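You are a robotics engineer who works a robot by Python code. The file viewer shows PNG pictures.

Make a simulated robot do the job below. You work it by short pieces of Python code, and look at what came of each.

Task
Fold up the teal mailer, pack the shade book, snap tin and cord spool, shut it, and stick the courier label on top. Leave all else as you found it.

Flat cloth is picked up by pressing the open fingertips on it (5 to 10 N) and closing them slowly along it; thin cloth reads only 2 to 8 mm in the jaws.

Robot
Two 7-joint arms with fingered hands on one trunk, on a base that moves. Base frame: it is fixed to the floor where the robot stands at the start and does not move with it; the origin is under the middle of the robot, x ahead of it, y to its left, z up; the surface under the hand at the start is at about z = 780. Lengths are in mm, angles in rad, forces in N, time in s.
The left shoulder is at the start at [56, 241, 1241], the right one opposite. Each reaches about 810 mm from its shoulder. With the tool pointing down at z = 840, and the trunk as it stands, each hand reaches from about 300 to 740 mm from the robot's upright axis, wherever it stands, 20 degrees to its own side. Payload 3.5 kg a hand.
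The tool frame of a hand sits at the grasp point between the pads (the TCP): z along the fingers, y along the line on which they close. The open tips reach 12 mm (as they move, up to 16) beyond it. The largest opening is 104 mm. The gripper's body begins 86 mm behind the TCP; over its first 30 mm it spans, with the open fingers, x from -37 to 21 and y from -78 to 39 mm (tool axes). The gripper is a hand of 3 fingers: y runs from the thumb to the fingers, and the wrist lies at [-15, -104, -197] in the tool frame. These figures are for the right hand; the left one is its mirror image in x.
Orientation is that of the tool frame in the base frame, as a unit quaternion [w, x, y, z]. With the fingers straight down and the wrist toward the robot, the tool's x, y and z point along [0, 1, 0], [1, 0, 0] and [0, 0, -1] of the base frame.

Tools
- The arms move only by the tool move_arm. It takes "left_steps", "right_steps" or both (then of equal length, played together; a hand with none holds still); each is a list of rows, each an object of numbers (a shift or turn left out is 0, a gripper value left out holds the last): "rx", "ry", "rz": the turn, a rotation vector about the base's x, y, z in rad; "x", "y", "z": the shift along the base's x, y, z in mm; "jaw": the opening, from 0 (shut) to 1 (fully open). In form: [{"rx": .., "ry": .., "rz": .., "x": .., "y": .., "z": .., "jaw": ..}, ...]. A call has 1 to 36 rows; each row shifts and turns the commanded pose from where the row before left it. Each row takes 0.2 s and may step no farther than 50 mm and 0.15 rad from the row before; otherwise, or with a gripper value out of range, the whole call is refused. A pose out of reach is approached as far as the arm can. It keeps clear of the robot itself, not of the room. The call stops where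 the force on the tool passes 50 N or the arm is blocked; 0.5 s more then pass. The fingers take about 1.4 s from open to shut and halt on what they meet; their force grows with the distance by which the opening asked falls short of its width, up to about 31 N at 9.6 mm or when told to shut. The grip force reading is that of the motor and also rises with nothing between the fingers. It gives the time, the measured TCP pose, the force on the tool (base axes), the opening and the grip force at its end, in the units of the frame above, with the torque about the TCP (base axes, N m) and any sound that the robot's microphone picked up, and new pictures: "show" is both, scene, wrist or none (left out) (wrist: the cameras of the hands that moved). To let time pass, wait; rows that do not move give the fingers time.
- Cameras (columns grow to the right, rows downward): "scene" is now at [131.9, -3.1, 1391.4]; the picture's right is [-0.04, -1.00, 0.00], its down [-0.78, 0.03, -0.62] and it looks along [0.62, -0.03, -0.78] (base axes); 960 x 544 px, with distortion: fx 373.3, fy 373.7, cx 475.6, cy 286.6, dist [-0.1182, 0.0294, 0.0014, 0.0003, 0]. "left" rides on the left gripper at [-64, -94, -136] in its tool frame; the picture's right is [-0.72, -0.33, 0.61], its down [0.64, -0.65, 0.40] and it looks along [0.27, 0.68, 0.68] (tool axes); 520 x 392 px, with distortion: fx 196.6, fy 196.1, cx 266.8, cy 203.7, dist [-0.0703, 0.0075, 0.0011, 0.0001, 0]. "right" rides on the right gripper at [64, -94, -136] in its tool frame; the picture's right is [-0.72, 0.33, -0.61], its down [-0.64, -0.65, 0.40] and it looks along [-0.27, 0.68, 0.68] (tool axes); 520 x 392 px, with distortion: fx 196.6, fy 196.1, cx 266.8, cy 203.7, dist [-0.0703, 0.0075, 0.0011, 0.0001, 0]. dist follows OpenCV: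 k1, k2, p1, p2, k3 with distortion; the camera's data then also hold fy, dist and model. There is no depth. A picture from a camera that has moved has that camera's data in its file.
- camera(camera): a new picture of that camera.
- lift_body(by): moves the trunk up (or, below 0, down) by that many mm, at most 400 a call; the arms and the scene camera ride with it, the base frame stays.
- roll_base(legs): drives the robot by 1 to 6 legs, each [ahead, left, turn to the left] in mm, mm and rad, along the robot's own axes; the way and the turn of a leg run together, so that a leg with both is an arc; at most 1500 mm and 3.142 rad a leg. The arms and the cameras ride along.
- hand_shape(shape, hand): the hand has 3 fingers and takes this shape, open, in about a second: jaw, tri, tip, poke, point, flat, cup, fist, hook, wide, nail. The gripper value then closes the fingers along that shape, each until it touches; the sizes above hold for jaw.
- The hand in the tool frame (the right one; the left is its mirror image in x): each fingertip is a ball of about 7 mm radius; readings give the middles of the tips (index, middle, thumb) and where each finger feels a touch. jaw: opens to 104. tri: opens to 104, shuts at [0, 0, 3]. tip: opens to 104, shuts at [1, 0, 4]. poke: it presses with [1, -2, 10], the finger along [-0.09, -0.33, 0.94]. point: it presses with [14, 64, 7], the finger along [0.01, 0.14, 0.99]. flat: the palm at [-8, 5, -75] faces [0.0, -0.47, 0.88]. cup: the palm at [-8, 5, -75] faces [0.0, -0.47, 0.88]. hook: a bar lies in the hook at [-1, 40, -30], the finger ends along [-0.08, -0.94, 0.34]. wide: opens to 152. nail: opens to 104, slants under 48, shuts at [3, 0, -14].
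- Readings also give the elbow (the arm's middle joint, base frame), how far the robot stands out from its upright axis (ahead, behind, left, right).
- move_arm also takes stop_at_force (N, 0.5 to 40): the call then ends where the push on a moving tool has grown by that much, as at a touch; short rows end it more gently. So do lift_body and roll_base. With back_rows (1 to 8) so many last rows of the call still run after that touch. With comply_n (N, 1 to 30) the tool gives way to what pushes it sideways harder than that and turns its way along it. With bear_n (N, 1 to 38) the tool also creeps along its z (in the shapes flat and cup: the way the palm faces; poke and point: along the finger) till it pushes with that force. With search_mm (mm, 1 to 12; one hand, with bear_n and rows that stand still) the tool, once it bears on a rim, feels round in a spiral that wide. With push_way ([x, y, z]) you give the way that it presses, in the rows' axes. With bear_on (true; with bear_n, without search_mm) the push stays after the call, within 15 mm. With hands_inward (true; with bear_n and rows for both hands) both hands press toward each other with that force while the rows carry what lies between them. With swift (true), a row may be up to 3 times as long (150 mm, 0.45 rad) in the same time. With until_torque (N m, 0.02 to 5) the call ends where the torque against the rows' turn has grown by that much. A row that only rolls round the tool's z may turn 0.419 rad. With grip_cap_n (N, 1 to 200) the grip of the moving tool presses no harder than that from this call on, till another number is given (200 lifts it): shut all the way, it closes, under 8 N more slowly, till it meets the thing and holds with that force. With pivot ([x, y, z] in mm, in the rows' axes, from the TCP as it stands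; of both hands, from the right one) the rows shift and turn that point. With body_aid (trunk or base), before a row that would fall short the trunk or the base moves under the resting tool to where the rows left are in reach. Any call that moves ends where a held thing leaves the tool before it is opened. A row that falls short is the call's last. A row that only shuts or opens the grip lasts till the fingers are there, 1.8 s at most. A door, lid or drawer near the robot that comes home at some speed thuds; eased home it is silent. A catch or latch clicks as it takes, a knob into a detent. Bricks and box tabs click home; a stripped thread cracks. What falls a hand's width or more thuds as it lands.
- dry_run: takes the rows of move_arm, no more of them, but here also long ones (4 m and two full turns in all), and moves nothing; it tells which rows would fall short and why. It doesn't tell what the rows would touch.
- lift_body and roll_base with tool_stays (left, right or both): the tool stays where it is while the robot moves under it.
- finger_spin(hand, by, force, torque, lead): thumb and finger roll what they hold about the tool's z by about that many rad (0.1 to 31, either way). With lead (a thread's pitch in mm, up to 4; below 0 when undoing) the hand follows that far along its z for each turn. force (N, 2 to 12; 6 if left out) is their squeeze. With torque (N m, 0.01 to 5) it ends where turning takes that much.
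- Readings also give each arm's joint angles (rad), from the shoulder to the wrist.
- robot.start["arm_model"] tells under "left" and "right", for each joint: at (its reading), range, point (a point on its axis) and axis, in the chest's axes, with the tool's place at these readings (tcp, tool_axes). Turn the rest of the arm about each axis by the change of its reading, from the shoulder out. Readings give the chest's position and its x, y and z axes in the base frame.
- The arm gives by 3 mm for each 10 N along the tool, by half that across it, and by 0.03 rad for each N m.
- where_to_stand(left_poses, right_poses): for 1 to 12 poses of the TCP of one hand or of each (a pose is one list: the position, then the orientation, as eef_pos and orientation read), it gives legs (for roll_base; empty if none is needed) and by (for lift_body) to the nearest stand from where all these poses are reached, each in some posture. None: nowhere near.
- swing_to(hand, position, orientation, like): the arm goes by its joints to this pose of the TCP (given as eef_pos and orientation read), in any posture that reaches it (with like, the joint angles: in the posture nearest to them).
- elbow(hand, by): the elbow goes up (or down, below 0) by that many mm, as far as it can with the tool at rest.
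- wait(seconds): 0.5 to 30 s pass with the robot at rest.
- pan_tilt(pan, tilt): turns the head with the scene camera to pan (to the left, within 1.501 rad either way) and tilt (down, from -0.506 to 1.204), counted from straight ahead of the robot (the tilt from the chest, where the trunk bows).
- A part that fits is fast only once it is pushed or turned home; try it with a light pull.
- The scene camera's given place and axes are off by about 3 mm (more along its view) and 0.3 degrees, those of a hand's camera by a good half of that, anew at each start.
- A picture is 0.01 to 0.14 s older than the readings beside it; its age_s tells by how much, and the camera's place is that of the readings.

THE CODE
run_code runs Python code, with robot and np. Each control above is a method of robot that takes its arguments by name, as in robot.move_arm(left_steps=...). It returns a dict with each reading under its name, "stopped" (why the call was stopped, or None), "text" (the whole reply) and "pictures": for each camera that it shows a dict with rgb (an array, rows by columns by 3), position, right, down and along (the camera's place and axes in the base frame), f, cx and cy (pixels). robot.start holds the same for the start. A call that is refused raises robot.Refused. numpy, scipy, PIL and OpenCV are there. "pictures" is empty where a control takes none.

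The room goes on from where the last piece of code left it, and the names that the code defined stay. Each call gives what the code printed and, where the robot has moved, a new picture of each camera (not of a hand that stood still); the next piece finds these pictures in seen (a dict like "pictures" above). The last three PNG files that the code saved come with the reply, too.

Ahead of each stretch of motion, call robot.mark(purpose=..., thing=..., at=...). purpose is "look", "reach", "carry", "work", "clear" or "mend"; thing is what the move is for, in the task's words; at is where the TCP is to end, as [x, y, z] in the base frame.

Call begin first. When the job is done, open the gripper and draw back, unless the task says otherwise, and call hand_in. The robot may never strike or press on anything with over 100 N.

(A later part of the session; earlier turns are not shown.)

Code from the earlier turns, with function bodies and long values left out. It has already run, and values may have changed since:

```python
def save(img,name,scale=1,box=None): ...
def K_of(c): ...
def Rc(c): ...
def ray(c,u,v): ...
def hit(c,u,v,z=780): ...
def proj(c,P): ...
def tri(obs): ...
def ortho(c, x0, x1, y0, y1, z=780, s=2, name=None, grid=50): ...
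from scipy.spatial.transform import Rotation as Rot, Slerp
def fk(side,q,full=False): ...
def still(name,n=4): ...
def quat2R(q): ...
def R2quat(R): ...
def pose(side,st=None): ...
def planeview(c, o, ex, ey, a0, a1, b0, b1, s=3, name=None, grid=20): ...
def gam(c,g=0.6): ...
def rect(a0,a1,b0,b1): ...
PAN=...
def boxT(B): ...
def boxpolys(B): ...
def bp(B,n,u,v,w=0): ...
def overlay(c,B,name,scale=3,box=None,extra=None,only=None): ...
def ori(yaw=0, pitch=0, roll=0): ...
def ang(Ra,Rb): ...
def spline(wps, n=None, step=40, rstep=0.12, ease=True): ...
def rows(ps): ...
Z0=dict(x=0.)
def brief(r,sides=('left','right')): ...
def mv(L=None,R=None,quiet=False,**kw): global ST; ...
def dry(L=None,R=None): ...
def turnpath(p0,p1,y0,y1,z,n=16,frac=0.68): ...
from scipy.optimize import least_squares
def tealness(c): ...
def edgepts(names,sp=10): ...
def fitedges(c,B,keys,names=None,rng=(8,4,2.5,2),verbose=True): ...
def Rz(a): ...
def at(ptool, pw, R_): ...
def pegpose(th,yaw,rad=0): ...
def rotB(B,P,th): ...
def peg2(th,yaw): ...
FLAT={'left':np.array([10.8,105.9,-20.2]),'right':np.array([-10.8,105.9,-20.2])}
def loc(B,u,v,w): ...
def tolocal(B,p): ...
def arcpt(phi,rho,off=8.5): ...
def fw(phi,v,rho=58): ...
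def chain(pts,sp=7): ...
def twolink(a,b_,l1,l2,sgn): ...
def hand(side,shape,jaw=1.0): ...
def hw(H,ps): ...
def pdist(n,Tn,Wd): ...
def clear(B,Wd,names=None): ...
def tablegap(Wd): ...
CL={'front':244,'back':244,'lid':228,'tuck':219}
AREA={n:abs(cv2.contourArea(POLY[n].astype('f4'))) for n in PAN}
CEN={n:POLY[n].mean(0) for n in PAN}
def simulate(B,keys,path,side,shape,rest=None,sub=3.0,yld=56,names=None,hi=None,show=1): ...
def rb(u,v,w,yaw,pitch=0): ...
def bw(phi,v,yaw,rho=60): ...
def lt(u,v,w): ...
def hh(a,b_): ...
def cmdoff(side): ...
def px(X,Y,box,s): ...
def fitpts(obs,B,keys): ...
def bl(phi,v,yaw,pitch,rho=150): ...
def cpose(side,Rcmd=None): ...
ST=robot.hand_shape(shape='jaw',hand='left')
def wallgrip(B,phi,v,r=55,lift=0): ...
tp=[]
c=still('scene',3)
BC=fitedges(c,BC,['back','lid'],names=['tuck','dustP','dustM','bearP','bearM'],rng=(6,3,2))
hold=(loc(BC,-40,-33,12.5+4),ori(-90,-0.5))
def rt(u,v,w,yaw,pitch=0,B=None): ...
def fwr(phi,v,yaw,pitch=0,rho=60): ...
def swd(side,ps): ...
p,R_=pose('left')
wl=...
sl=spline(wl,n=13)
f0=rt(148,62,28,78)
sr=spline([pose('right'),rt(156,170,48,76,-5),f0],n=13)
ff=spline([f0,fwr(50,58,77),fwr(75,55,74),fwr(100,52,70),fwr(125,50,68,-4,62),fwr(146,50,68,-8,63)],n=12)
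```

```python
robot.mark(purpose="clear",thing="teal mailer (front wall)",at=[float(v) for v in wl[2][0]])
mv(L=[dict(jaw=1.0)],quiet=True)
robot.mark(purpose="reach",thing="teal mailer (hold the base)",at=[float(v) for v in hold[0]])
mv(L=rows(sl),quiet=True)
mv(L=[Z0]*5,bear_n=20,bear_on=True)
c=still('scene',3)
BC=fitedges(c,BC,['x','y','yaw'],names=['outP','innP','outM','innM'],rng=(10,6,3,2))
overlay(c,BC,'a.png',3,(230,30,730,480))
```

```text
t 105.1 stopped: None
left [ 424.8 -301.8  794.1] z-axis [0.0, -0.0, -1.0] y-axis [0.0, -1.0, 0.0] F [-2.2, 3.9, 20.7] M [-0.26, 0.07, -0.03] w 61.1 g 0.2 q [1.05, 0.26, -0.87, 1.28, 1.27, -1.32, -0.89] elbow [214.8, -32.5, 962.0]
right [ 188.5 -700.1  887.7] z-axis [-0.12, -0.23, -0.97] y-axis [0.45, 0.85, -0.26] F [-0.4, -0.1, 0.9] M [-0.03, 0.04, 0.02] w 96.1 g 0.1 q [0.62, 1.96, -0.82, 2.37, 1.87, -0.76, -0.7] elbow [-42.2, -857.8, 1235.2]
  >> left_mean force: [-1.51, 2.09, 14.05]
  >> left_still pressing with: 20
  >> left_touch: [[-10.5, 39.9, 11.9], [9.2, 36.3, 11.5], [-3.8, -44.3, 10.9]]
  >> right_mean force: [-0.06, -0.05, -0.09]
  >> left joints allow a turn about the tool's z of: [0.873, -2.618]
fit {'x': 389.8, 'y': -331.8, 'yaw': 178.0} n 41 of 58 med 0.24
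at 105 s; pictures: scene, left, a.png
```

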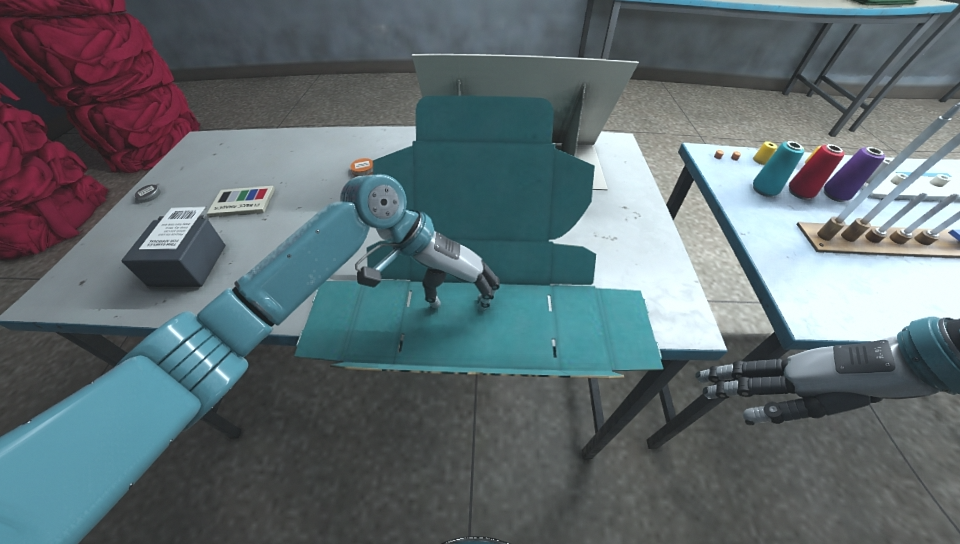

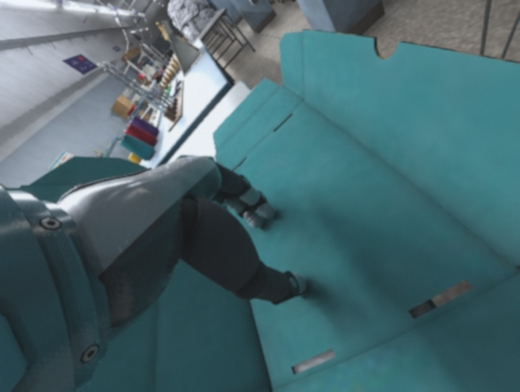

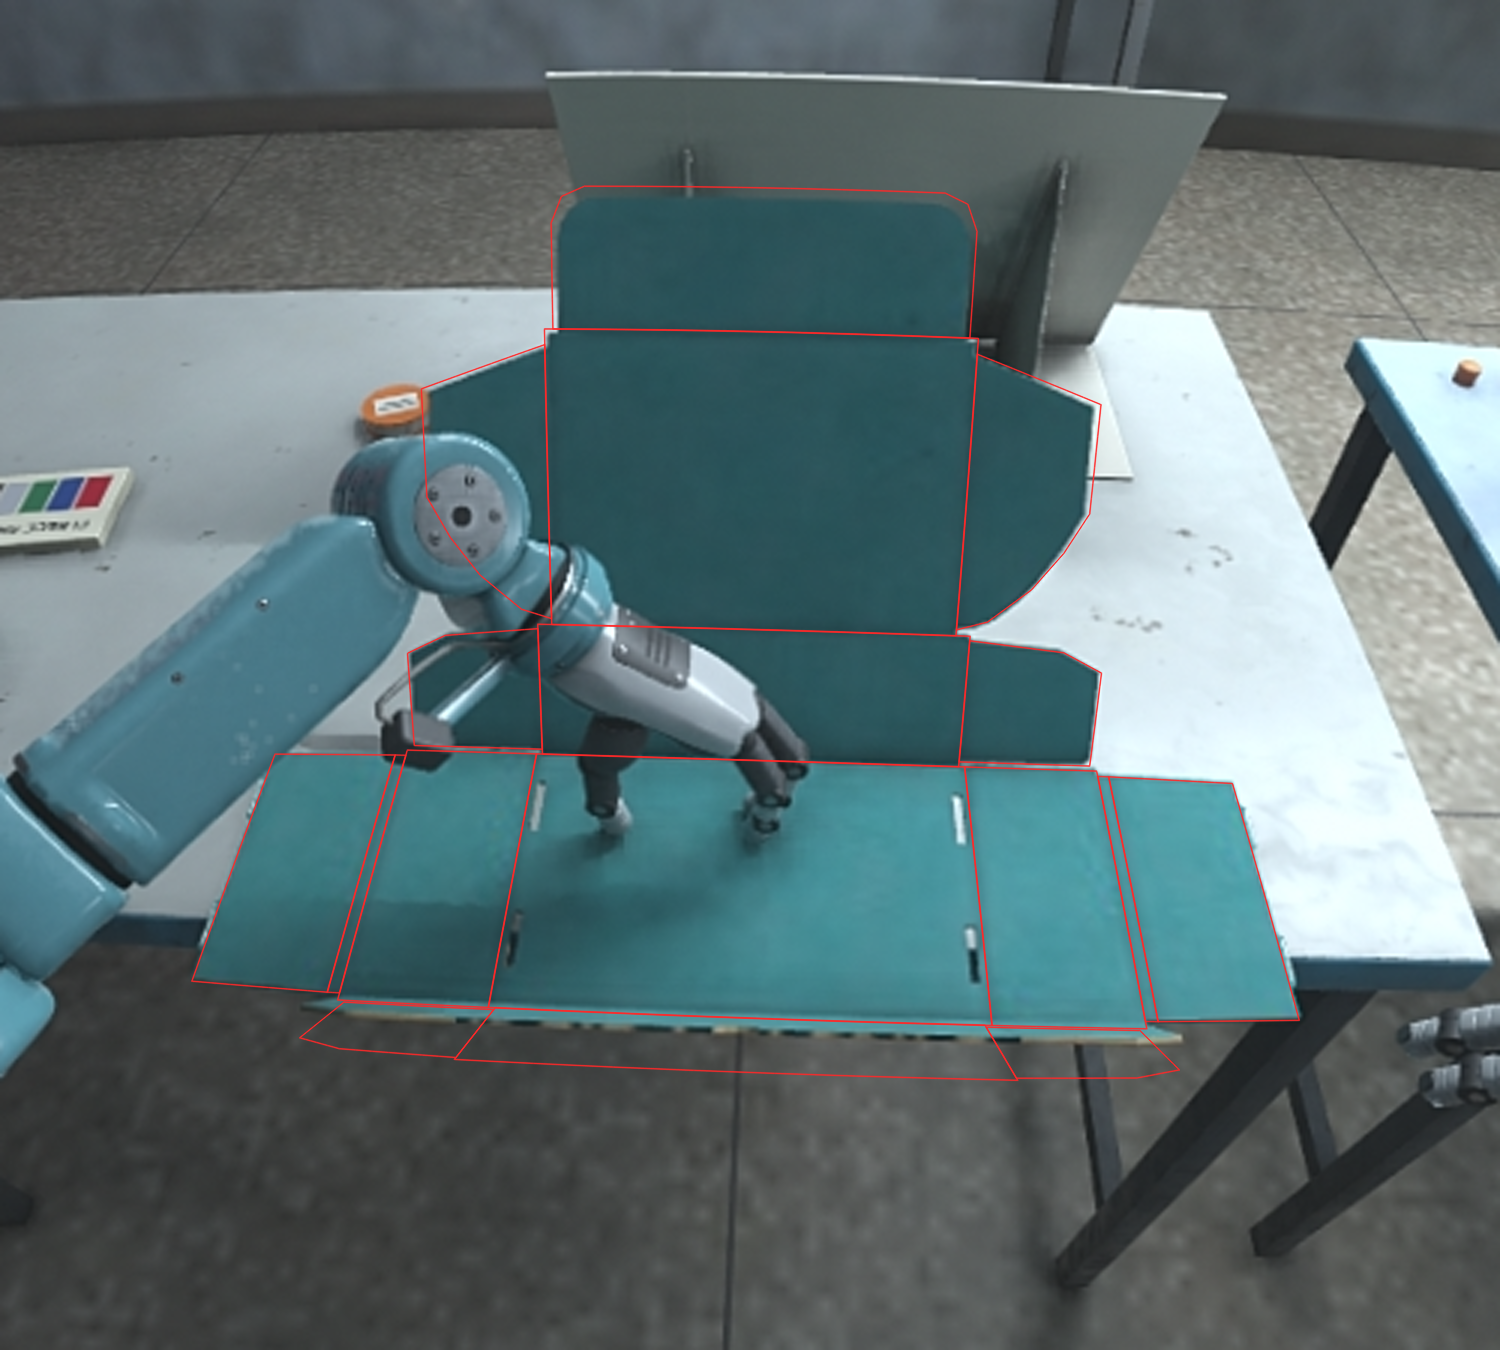

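```python
b=fitedges(c,BC,['back'],names=['tuck','dustP','bearP'],rng=(6,3,2))
b2=fitedges(c,BC,['back','lid'],names=['tuck','dustP','bearP'],rng=(6,3,2))
bx=(230,30)
b3=fitpts([(c,'fearP',140,199,*px(1181,1039,bx,3)),(c,'fearM',140,-199,*px(303,1004,bx,3)),(c,'front',156.5,0,*px(735,1031,bx,3))],b,['front'])
cl_=still('left',2); cr_=still('right',2)
overlay(cl_,b3,'a.png',2.5); overlay(cr_,b3,'b.png',2.5)
```

```text
fit {'back': 53.5} n 31 of 63 med 0.5
fit {'back': 55.9, 'lid': -4.0} n 31 of 63 med 0.49
fit {'front': 59.9} res [-0.3 -0.3 -1.   0.9  0.1 -0.5]
at 105 s; pictures: a.png, b.png
```

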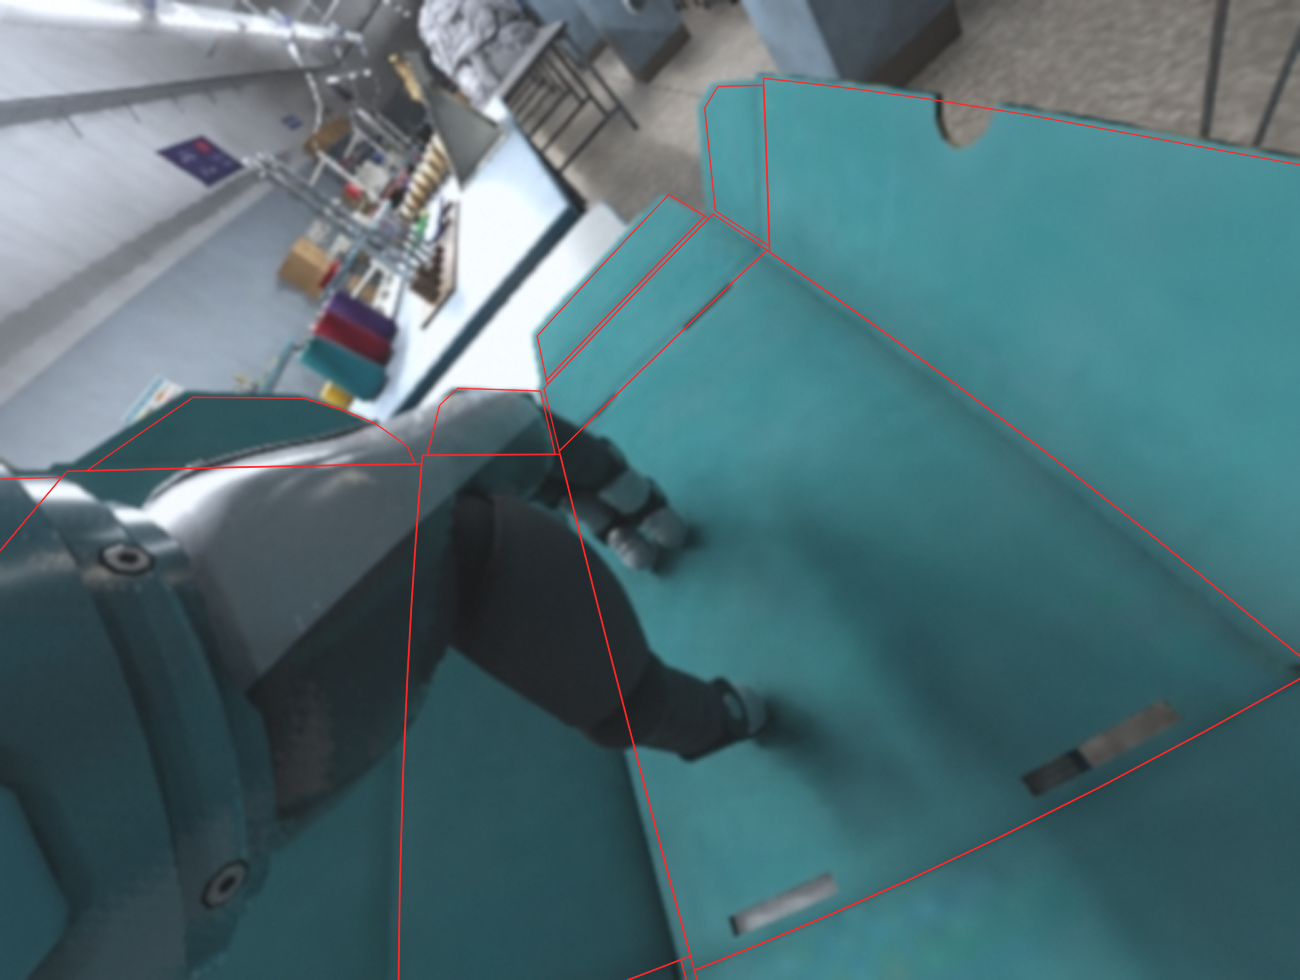

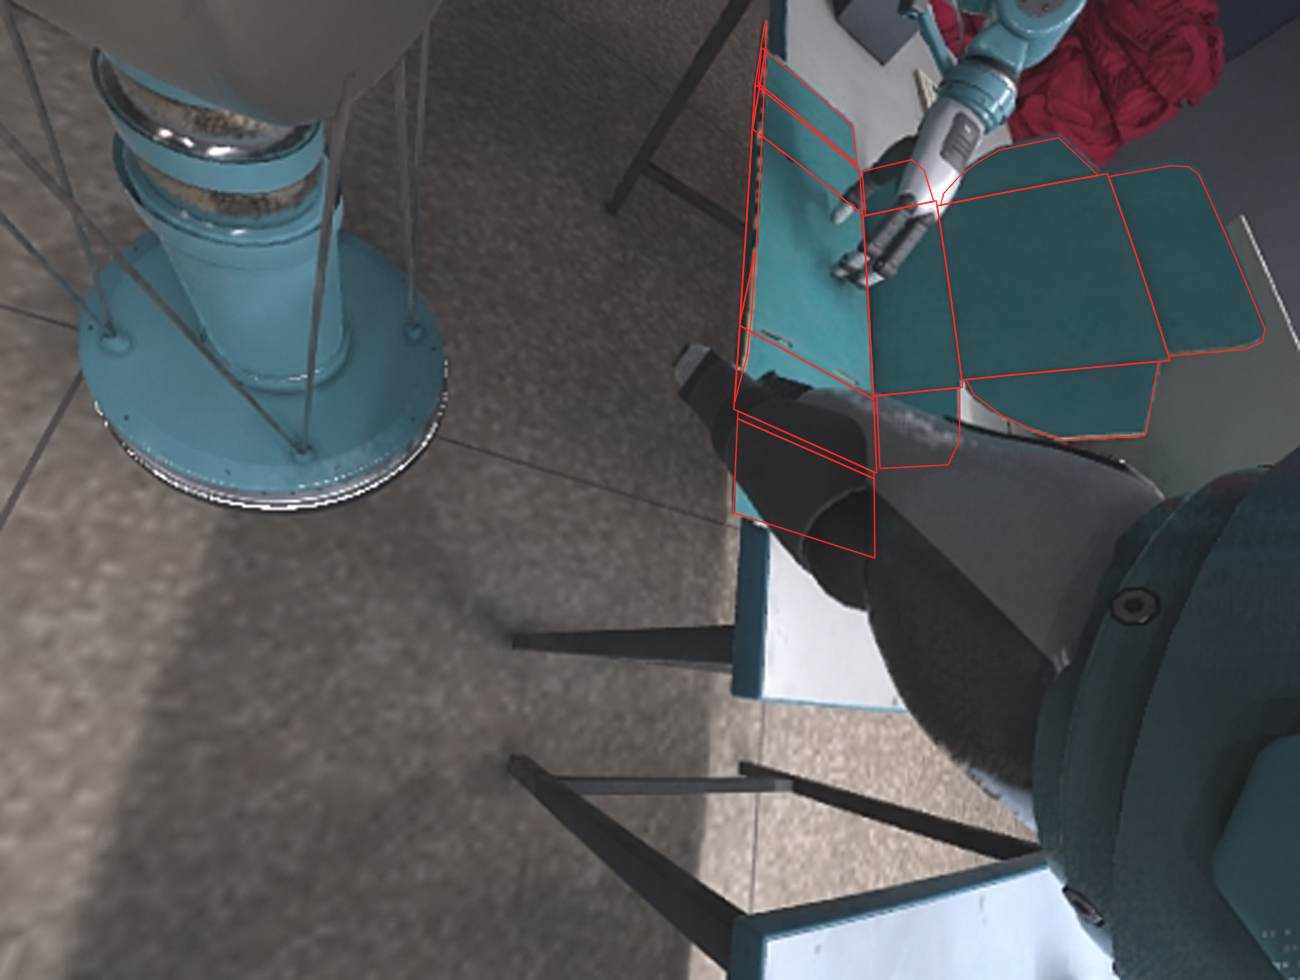

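```python
BC.update(back=53,lid=0,front=58)
KM={}
def simulate(B,keys,path,side,shape,rest=None,sub=3.0,yld=None,names=None,hi=None,show=1,km=None):
    B=dict(B); rest=dict(rest or {}); names=names or keys; km=km or {}; yld=yld or {}
    for k in keys: rest.setdefault(k,B.get(k,0))
    for i,(a,b_) in enumerate(zip(path[:-1],path[1:])):
        ja=a[2] if len(a)>2 and a[2] is not None else 1; jb=b_[2] if len(b_)>2 and b_[2] is not None else 1
        m=max(1,int((np.linalg.norm(a[0]-b_[0])+60*ang(a[1],b_[1])+52*abs(ja-jb))/sub))
        sl_=Slerp([0,1],Rot.from_matrix([a[1],b_[1]]))
        for j in range(1,m+1):
            Wd=hw(hand(side,shape,ja+(jb-ja)*j/m),(a[0]+(b_[0]-a[0])*j/m,sl_(j/m).as_matrix()))
            def res(x):
                bb=dict(B); bb.update(zip(keys,x)); o=boxT(bb)
                r1=[np.sqrt(0.68*CL[k]*km.get(k,1))*np.radians(v-rest[k]) for k,v in zip(keys,x)]
                g=sum(AREA[n]*4.6e-6*((o[n][0]@np.array([*CEN[n],0])+o[n][1])[2]-770) for n in names)
                return np.r_[r1,np.sqrt(2*max(g,1e-6)),np.concatenate([np.clip(pdist(n,o[n],Wd),None,0)*3 for n in names])]
            x0=np.array([B.get(k,0) for k in keys],float); up=np.array([(hi or {}).get(k,180) for k in keys])
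            s=least_squares(res,np.clip(x0,1e-3,up-1e-3),bounds=(np.maximum(x0-10,0),np.minimum(x0+14,up)),max_nfev=12)
            B.update(zip(keys,s.x))
            for k in keys: y=yld.get(k,66); rest[k]=float(np.clip(rest[k],B[k]-y,B[k]+y))
        if show and (i+1)%show==0:
            o=boxT(B); cs=[(n,int(pdist(n,o[n],Wd).argmin())) for n in PAN if pdist(n,o[n],Wd).min()<0.3]
            print(i+1,{k:int(B[k]) for k in keys},cs,'table',round(tablegap(Wd)),'swd',swd(side,b_))
    return B,rest
def ft(side,u,v,w,yaw,pitch=0,B=None):
    sg=1 if side=='right' else -1
    return at(FLAT[side],loc(B or BC,u,sg*v,w),ori(sg*yaw,pitch))
def earpt(wall,phi,th,r=40,rho=52,off=8.5):
    f=np.radians(phi);t=np.radians(th); s=1 if wall=='front' else -1
    n=rho*np.sin(t)-off*np.cos(t); v=122+rho*np.cos(t)+off*np.sin(t)
    return s*(82+r*np.cos(f)-n*np.sin(f)), v, r*np.sin(f)+n*np.cos(f)
def frontear(side,B):
    E=lambda phi,th,yaw,pitch,**k: ft(side,*earpt('front',phi,th,**k),yaw,pitch,B)
    return [ft(side,135,180,26,76,0,B),E(62,0,78,0),E(76,20,80,-3),E(74,55,86,-10),E(64,95,92,-20),E(54,130,96,-28,r=42),E(46,160,98,-32,r=44,off=27)]
fe=frontear('right',BC)
pf=spline(fe,n=18)
Bs,rs=simulate(BC,['front','fearP'],pf,'right','flat',rest={'front':56},yld={'fearP':22},km={'fearP':3.5},show=1)
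print([tolocal(BC,q[0]+q[1]@FLAT['right']).round().tolist() for q in fe])
```

```text
1 {'front': 55, 'fearP': 0} [] table 88 swd 313
2 {'front': 57, 'fearP': 2} [('fearP', 3)] table 76 swd 324
3 {'front': 61, 'fearP': 9} [('fearP', 3)] table 66 swd 333
4 {'front': 67, 'fearP': 17} [('fearP', 0)] table 58 swd 341
5 {'front': 71, 'fearP': 26} [('fearP', 0)] table 53 swd 349
6 {'front': 68, 'fearP': 38} [('fearP', 0)] table 49 swd 356
7 {'front': 64, 'fearP': 50} [('fearP', 0)] table 47 swd 363
8 {'front': 62, 'fearP': 58} [('fearP', 0)] table 47 swd 368
9 {'front': 60, 'fearP': 65} [('fearP', 0)] table 48 swd 370
10 {'front': 59, 'fearP': 73} [('fearP', 0)] table 50 swd 371
11 {'front': 57, 'fearP': 82} [('fearP', 0)] table 52 swd 371
12 {'front': 55, 'fearP': 90} [('fearP', 0)] table 54 swd 371
13 {'front': 53, 'fearP': 98} [('fearP', 0)] table 56 swd 369
14 {'front': 50, 'fearP': 108} [('fearP', 0)] table 58 swd 366
15 {'front': 48, 'fearP': 118} [('fearP', 0)] table 61 swd 362
16 {'front': 45, 'fearP': 127} [('fearP', 0)] table 64 swd 359
17 {'front': 43, 'fearP': 135} [('fearP', 0)] table 68 swd 356
18 {'front': 42, 'fearP': 139} [('fearP', 0)] table 70 swd 354
[[135.0, 180.0, 26.0], [108.0, 174.0, 31.0], [82.0, 174.0, 41.0], [57.0, 159.0, 49.0], [52.0, 126.0, 59.0], [70.0, 95.0, 61.0], [82.0, 82.0, 62.0]]
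at 105 s; pictures: none, as the robot has not moved
```

```python
def frontear(side,B):
    E=lambda phi,th,yaw,pitch,**k: ft(side,*earpt('front',phi,th,**k),yaw,pitch,B)
    return [ft(side,135,180,26,76,0,B),E(64,0,78,0),E(76,22,80,-3),E(72,57,85,-9),E(60,97,90,-17),E(48,132,94,-25,r=40),E(38,166,96,-30,r=38)]
def backear(side,B):
    E=lambda phi,th,yaw,pitch,**k: ft(side,*earpt('back',phi,th,**k),yaw,pitch,B)
    return [ft(side,-150,225,24,76,0,B),ft(side,-146,172,22,76,0,B),E(66,0,76,0,rho=50,r=38,off=20),E(80,22,76,0,r=38),E(74,58,74,0),E(60,97,72,-3),E(48,132,68,-8,r=40),E(36,166,64,-12,r=38)]
fe=frontear('right',BC); pf=spline(fe,n=16)
Bs,rs=simulate(BC,['front','fearP'],pf,'right','flat',rest={'front':56},yld={'fearP':22},km={'fearP':3.5},show=2)
be=backear('right',BC); pb=spline(be,n=18)
Bs,rs=simulate(dict(BC,fearP=80),['back','bearP','dustP'],pb,'right','flat',rest={'back':67},yld={'bearP':22},km={'bearP':3.5,'dustP':4},names=['back','bearP','dustP','lid','tuck','dustM','bearM'],show=1)
Wl=hw(hand('left','jaw',.6),pose('left'))
print([hh(Wl,hw(hand('right','flat'),q)) for q in pb],[hh(Wl,hw(hand('right','flat'),q)) for q in pf])
for a in (70,75,80,85): print(a,clear(dict(BC,back=a),Wl,['lid','dustM','tuck']))
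```

```text
2 {'front': 57, 'fearP': 3} [('fearP', 3)] table 75 swd 325
4 {'front': 69, 'fearP': 20} [('fearP', 0)] table 57 swd 344
6 {'front': 66, 'fearP': 47} [('fearP', 0)] table 48 swd 360
8 {'front': 60, 'fearP': 68} [('fearP', 0)] table 51 swd 366
10 {'front': 55, 'fearP': 91} [('fearP', 0)] table 57 swd 364
12 {'front': 49, 'fearP': 112} [('fearP', 0)] table 62 swd 358
14 {'front': 43, 'fearP': 136} [('fearP', 0)] table 65 swd 349
16 {'front': 34, 'fearP': 163} [('fearP', 0)] table 68 swd 339
1 {'back': 54, 'bearP': 0, 'dustP': 0} [] table 18 swd 563
2 {'back': 54, 'bearP': 0, 'dustP': 0} [] table 17 swd 556
3 {'back': 54, 'bearP': 0, 'dustP': 0} [] table 17 swd 552
4 {'back': 55, 'bearP': 0, 'dustP': 0} [('bearP', 15)] table 17 swd 549
5 {'back': 60, 'bearP': 6, 'dustP': 0} [('bearP', 15)] table 18 swd 536
6 {'back': 65, 'bearP': 15, 'dustP': 0} [('bearP', 14)] table 22 swd 518
7 {'back': 70, 'bearP': 24, 'dustP': 0} [('bearP', 13)] table 26 swd 503
8 {'back': 66, 'bearP': 37, 'dustP': 0} [('bearP', 12)] table 32 swd 488
9 {'back': 61, 'bearP': 47, 'dustP': 0} [('bearP', 12)] table 36 swd 472
10 {'back': 53, 'bearP': 57, 'dustP': 0} [('bearP', 12)] table 41 swd 453
11 {'back': 57, 'bearP': 67, 'dustP': 0} [('bearP', 12)] table 46 swd 443
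12 {'back': 58, 'bearP': 81, 'dustP': 0} [('bearP', 0)] table 51 swd 435
13 {'back': 52, 'bearP': 96, 'dustP': 0} [('bearP', 0)] table 56 swd 429
14 {'back': 47, 'bearP': 109, 'dustP': 0} [('bearP', 0)] table 56 swd 426
15 {'back': 43, 'bearP': 123, 'dustP': 0} [('bearP', 0)] table 55 swd 430
16 {'back': 38, 'bearP': 137, 'dustP': 0} [('bearP', 0)] table 51 swd 436
17 {'back': 34, 'bearP': 153, 'dustP': 0} [('bearP', 0)] table 40 swd 446
18 {'back': 32, 'bearP': 163, 'dustP': 0} [('bearP', 0)] table 34 swd 452
[205, 193, 174, 160, 155, 149, 143, 137, 133, 129, 119, 108, 95, 81, 69, 59, 50, 41, 40] [213, 206, 194, 183, 175, 167, 156, 147, 139, 130, 121, 115, 112, 111, 112, 117, 121]
70 {'lid': 45.8, 'dustM': 49.0, 'tuck': 66.0}
75 {'lid': 34.6, 'dustM': 33.8, 'tuck': 48.1}
80 {'lid': 20.0, 'dustM': 16.8, 'tuck': 30.4}
85 {'lid': 3.4, 'dustM': -0.8, 'tuck': 13.3}
at 105 s; pictures: none, as the robot has not moved
```

```python
sr=spline([pose('right'),ft('right',140,215,45,72,-4),fe[0]],n=6)
print([round(min(clear(BC,hw(hand('right','flat'),q)).values())) for q in sr])
t_=dry(R=rows(sr)+rows(pf))
if 'every row' in t_:
    robot.mark(purpose="reach",thing="teal mailer (right front ear)",at=[float(v) for v in fe[0][0]])
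    mv(R=rows(sr),quiet=True)
    robot.mark(purpose="work",thing="teal mailer (fold the right front ear)",at=[float(v) for v in pf[-1][0]])
    mv(R=rows(pf))
    c=still('scene',2)
    overlay(c,dict(BC,front=34,fearP=163),'a.png',5,(440,220,740,440))
    overlay(still('left',1),dict(BC,front=34,fearP=163),'b.png',2.5)
```

```text
[90, 78, 56, 36, 23, 20, 18]
DRY: every row is in reach
right fingertips at the last pose, as now bent (base frame): [[268.0, -410.0, 831.0], [289.0, -402.0, 821.0], [242.0, -435.0, 870.0]]
t 111.2 stopped: None
left [ 424.9 -302.8  794.7] z-axis [0.0, 0.0, -1.0] y-axis [0.0, -1.0, -0.0] F [-0.1, -1.1, 18.4] M [0.0, 0.12, 0.02] w 61.5 g 0.2 q [1.06, 0.26, -0.87, 1.29, 1.27, -1.32, -0.88] elbow [215.7, -35.1, 962.4]
right [ 289.2 -503.8  858.5] z-axis [0.05, -0.5, -0.87] y-axis [-0.09, 0.86, -0.5] F [1.2, 0.0, 1.3] M [0.1, -0.03, 0.0] w 96.1 g 0.1 q [1.19, 0.7, -1.11, 2.09, 1.28, -1.72, -0.41] elbow [194.9, -741.4, 1016.2]
  >> left_still pressing with: 20
  >> left_touch: [[-8.5, 45.5, 11.7], [7.4, 36.3, 10.0], [-4.5, -41.1, 11.2]]
  >> right_touch: [[15.5, 104.7, -23.0], -, -]
  >> right joints allow a turn about the tool's z of: [1.222, -2.967]
at 111 s; pictures: scene, right, a.png, b.png
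```

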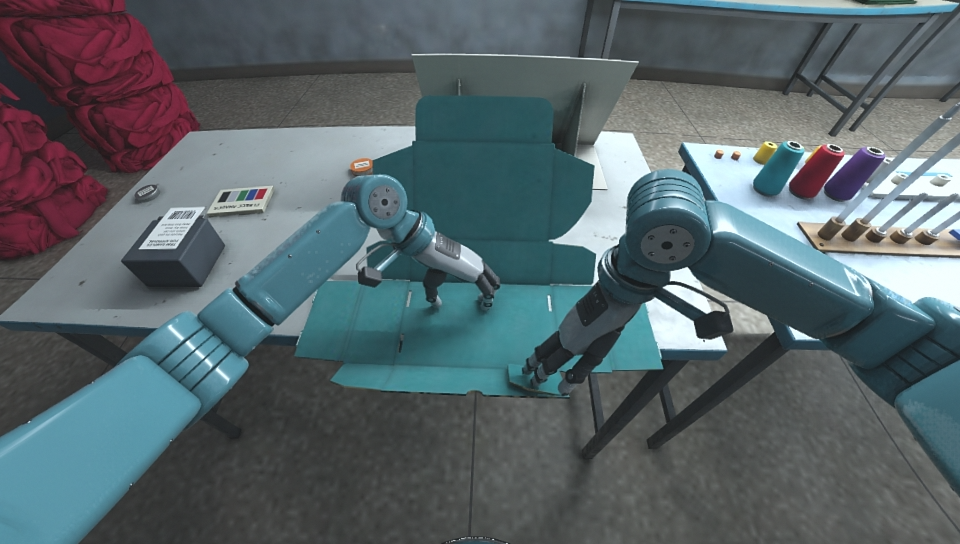

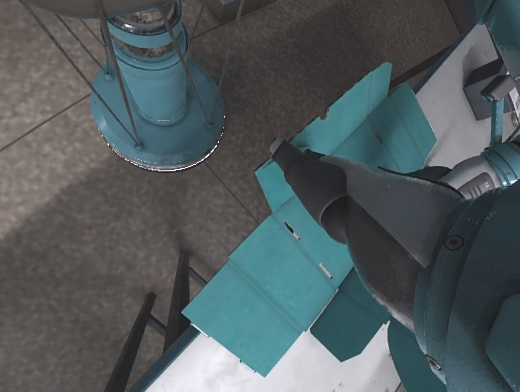

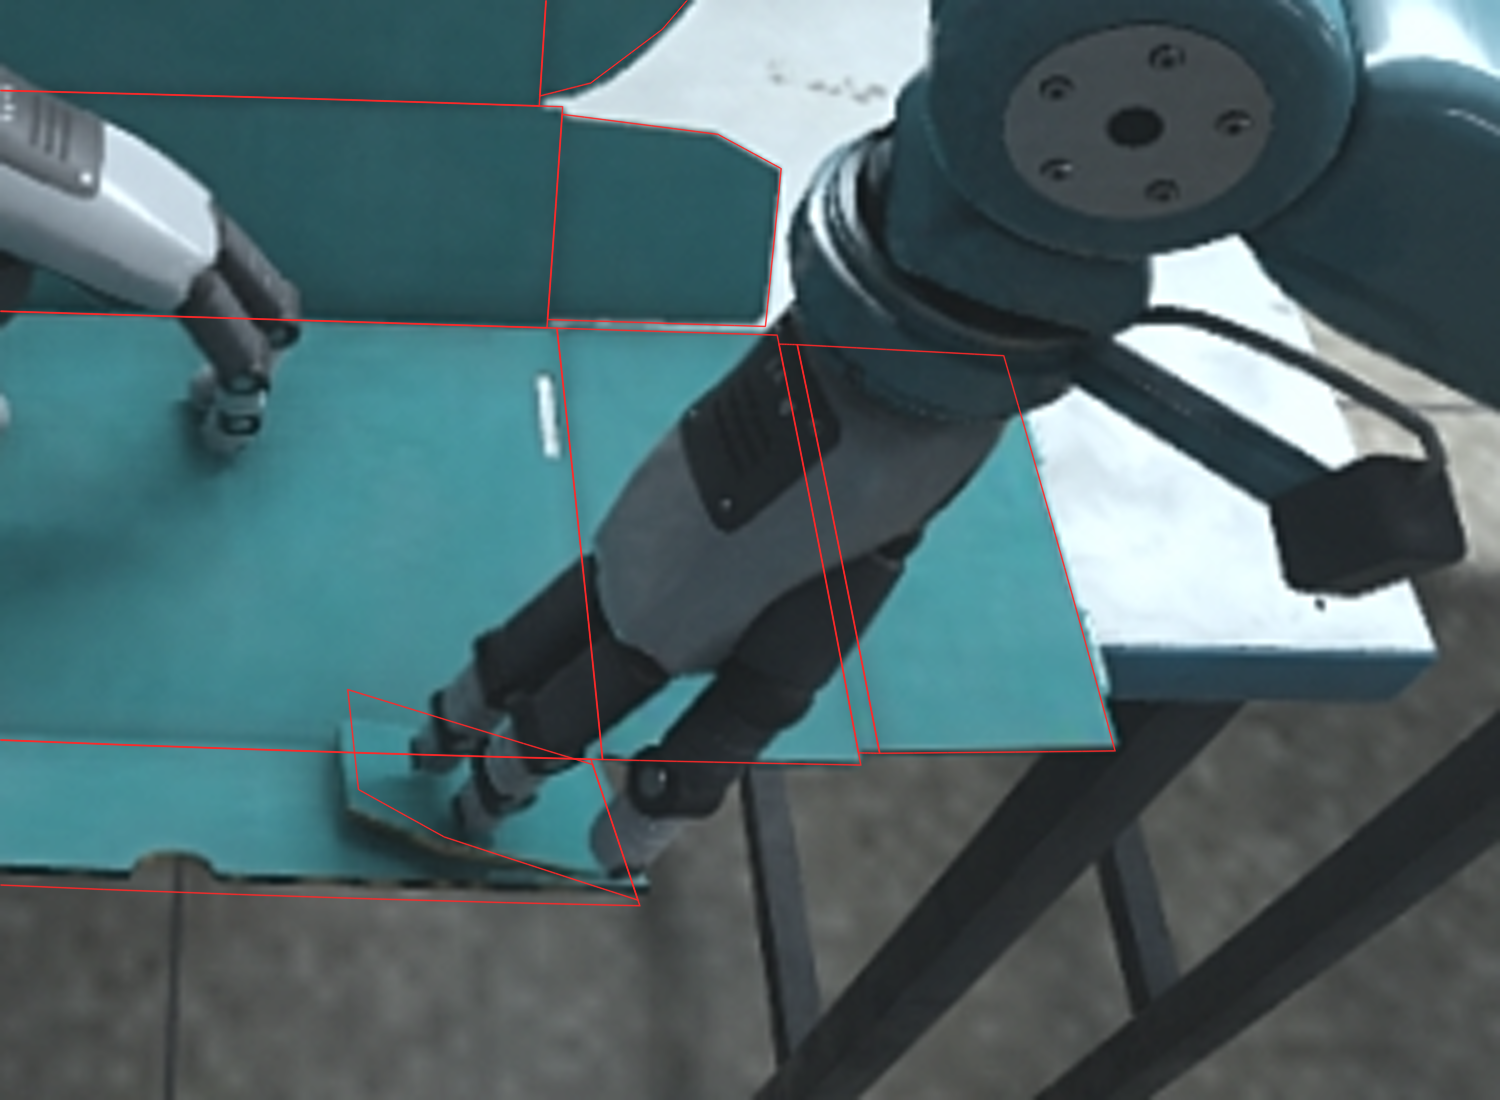

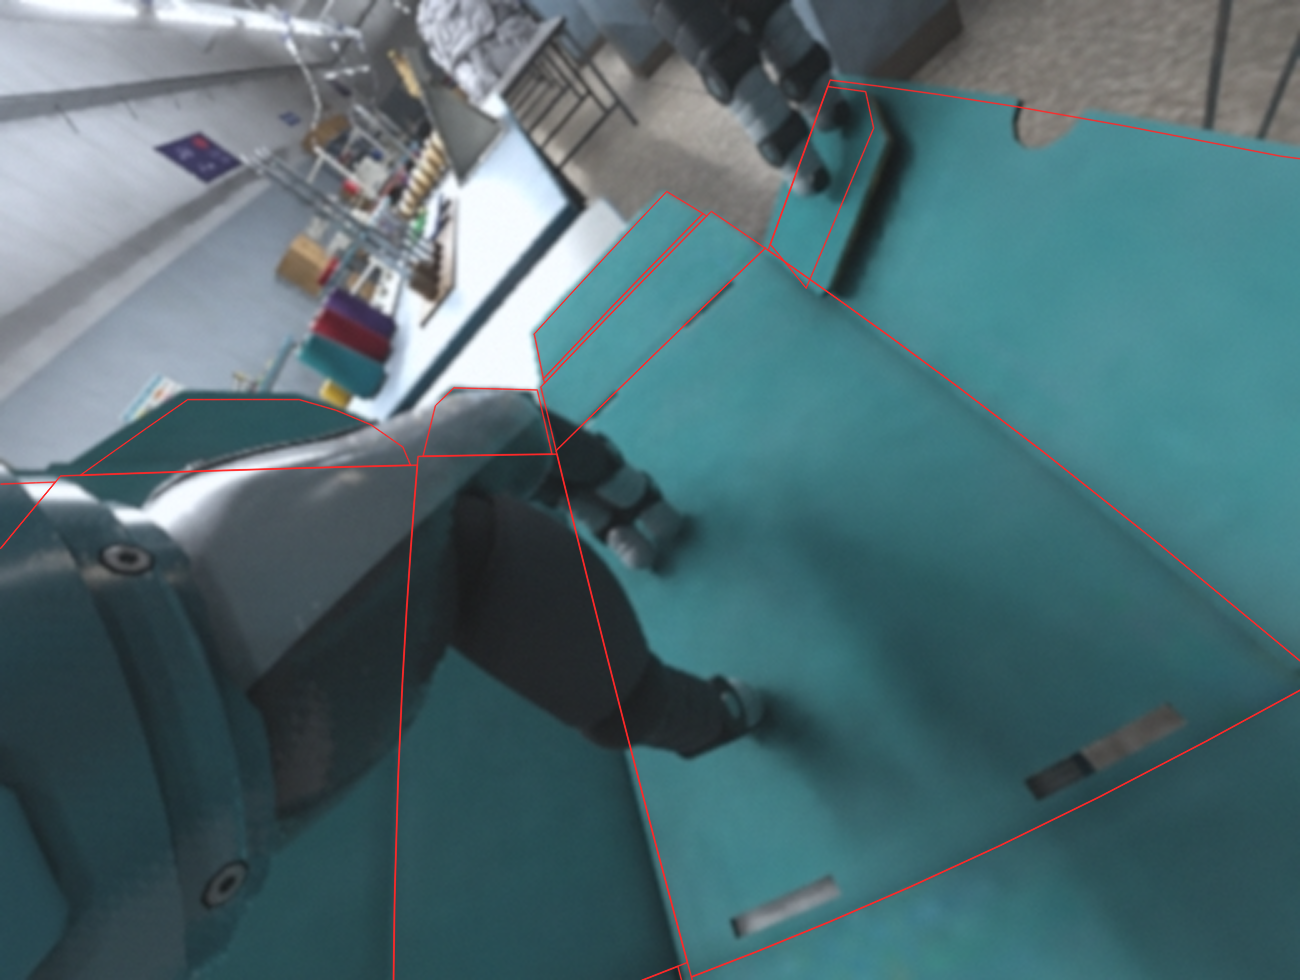

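```python
def backear(side,B):
    E=lambda phi,th,yaw,pitch,**k: ft(side,*earpt('back',phi,th,**k),yaw,pitch,B)
    return [ft(side,-146,216,24,76,0,B),ft(side,-144,172,22,76,0,B),E(66,0,76,0,rho=50,r=38,off=20),E(78,22,76,0,r=38),E(72,58,74,0),E(60,97,72,-3),E(48,132,68,-8,r=40),E(39,166,64,-12,r=38)]
be=backear('right',BC); pb=spline(be,n=18)
def eartrans(side,B,start,end):
    return spline([start,ft(side,62,88,72,92,-24,B),ft(side,30,128,100,86,-14,B),ft(side,-50,215,85,80,-4,B),ft(side,-135,232,40,76,0,B),end],n=13)
tr=eartrans('right',BC,pose('right'),be[0])
print([round(min(clear(dict(BC,fearP=80),hw(hand('right','flat'),q),['back','bearP','dustP','fearP','innP']).values())) for q in tr],[swd('right',q) for q in tr])
t_=dry(R=rows(tr)+rows(pb))
if 'every row' in t_:
    robot.mark(purpose="reach",thing="teal mailer (right back ear)",at=[float(v) for v in be[0][0]])
    mv(R=rows(tr))
    c=still('scene',2)
    overlay(c,dict(BC,front=50,fearP=80),'a.png',5,(440,200,740,420))
    cl_=still('left',1); overlay(cl_,dict(BC,front=50,fearP=80),'b.png',2.5)
```

```text
[12, 13, 10, 6, 5, 18, 45, 74, 76, 54, 31, 24, 30, 23] [339, 347, 360, 365, 372, 386, 407, 432, 459, 483, 511, 538, 556, 560]
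DRY: every row is in reach
right fingertips at the last pose, as now bent (base frame): [[463.0, -407.0, 828.0], [486.0, -408.0, 821.0], [422.0, -424.0, 858.0]]
t 114.5 stopped: None
left [ 424.8 -302.8  794.6] z-axis [0.0, 0.0, -1.0] y-axis [0.0, -1.0, -0.0] F [0.4, -1.0, 19.0] M [-0.06, 0.1, 0.0] w 61.8 g 0.4 q [1.06, 0.26, -0.87, 1.29, 1.26, -1.32, -0.88] elbow [215.7, -35.1, 962.4]
right [ 493.  -653.4  785. ] z-axis [-0.01, -0.0, -1.0] y-axis [0.24, 0.97, -0.0] F [0.1, 0.5, 0.3] M [-0.01, -0.01, -0.02] w 0.0 g 0.2 q [1.2, 0.6, -0.8, 0.72, 1.6, -1.39, -1.45] elbow [208.7, -719.1, 1020.7]
  >> left_still pressing with: 20
  >> left_touch: [[-8.8, 45.2, 11.2], [8.2, 37.2, 11.2], [-4.5, -42.5, 11.5]]
  >> right joints allow a turn about the tool's z of: [3.316, -0.175]
at 115 s; pictures: scene, right, a.png, b.png
```

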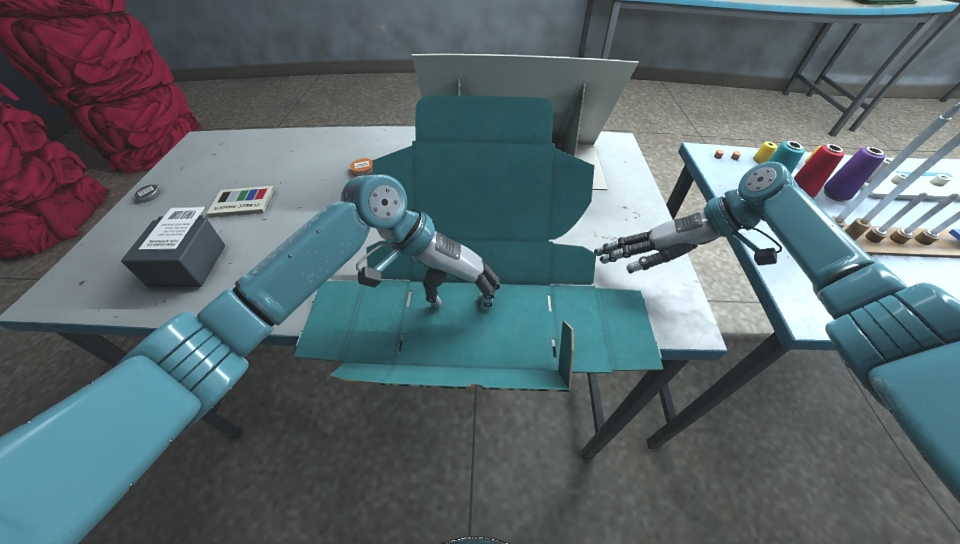

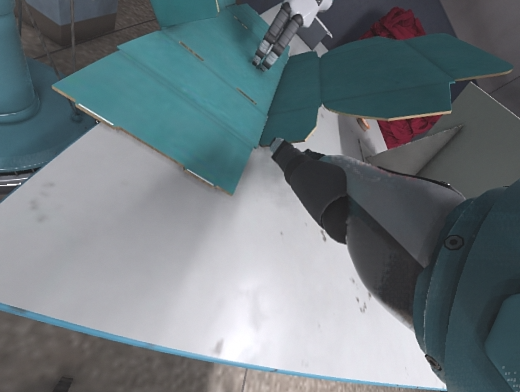

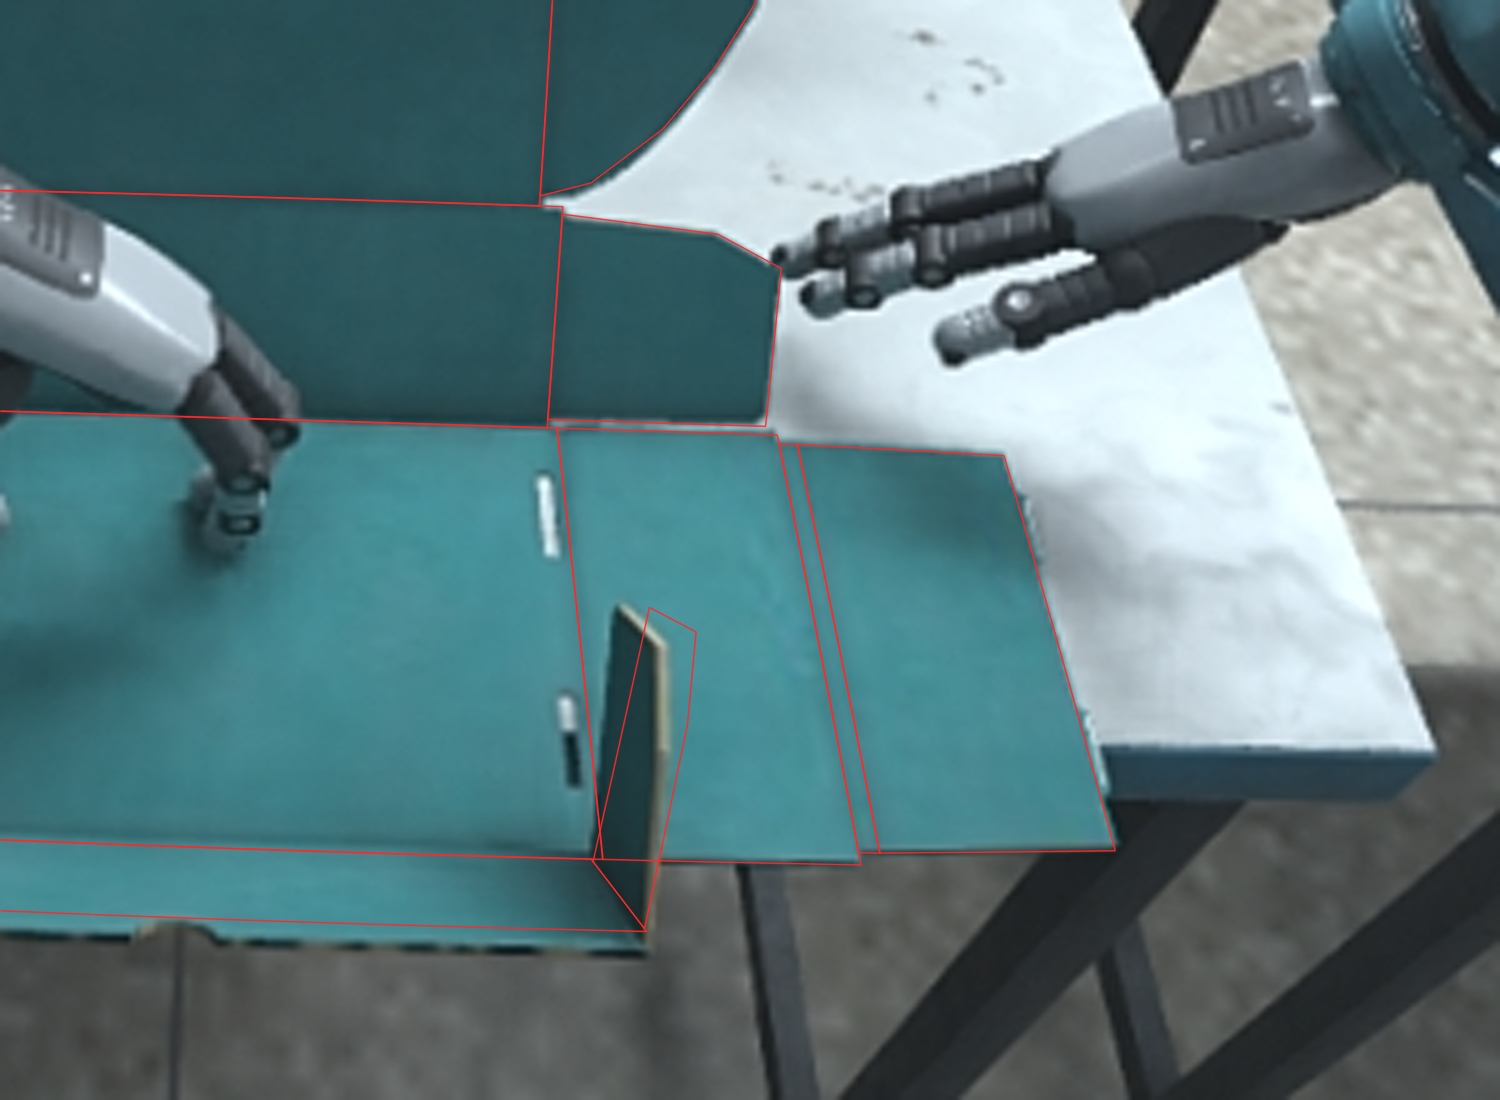

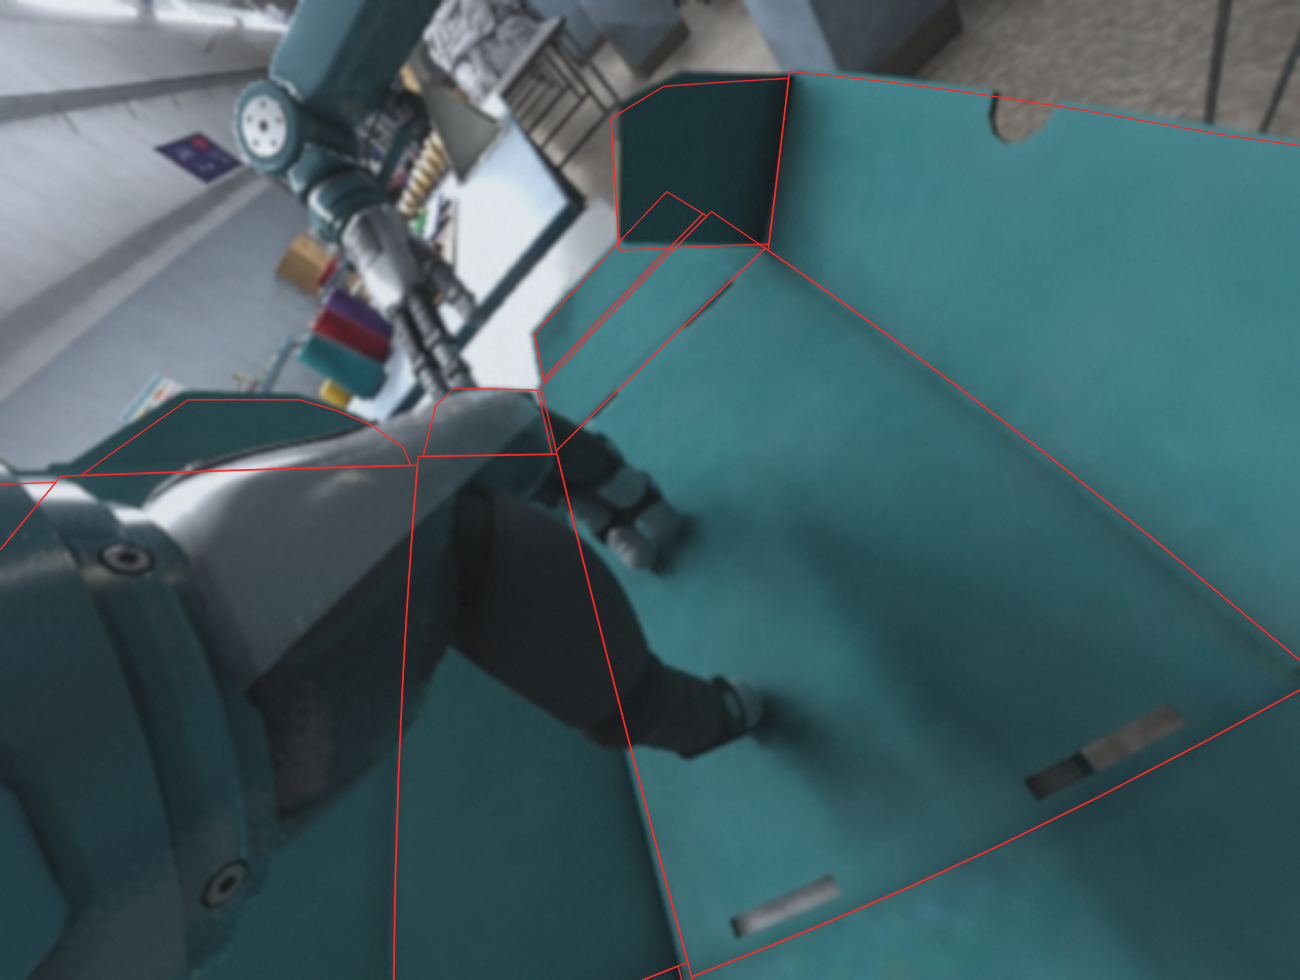

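```python
BC.update(front=45,fearP=87)
robot.mark(purpose="work",thing="teal mailer (fold the right back ear)",at=[float(v) for v in pb[-1][0]])
mv(R=rows([pose('right')]+pb[1:]))
c=still('scene',2)
overlay(c,dict(BC,back=36,bearP=165),'a.png',4,(400,120,760,420))
cl_=still('left',1); overlay(cl_,dict(BC,back=36,bearP=165),'b.png',2.5)
```

```text
t 118.5 stopped: None
left [ 424.8 -303.1  794.6] z-axis [0.0, 0.0, -1.0] y-axis [0.0, -1.0, -0.0] F [-0.1, -0.8, 21.6] M [-0.1, 0.11, 0.02] w 61.6 g 0.2 q [1.06, 0.26, -0.87, 1.29, 1.26, -1.32, -0.88] elbow [215.7, -35.1, 962.4]
right [ 428.5 -501.7  826.1] z-axis [-0.09, -0.18, -0.98] y-axis [0.43, 0.88, -0.2] F [0.4, -0.7, 0.6] M [0.01, -0.04, 0.03] w 0.0 g 0.0 q [1.14, 0.65, -0.98, 1.58, 1.24, -1.33, -0.37] elbow [196.5, -732.6, 1005.4]
  >> left_still pressing with: 20
  >> left_touch: [[-8.8, 43.9, 10.3], [8.2, 36.1, 10.6], [-4.1, -42.1, 10.8]]
  >> right_touch: [-, [-14.9, 114.0, -19.4], -]
  >> right joints allow a turn about the tool's z of: [3.491, -1.396]
at 118 s; pictures: scene, right, a.png, b.png
```

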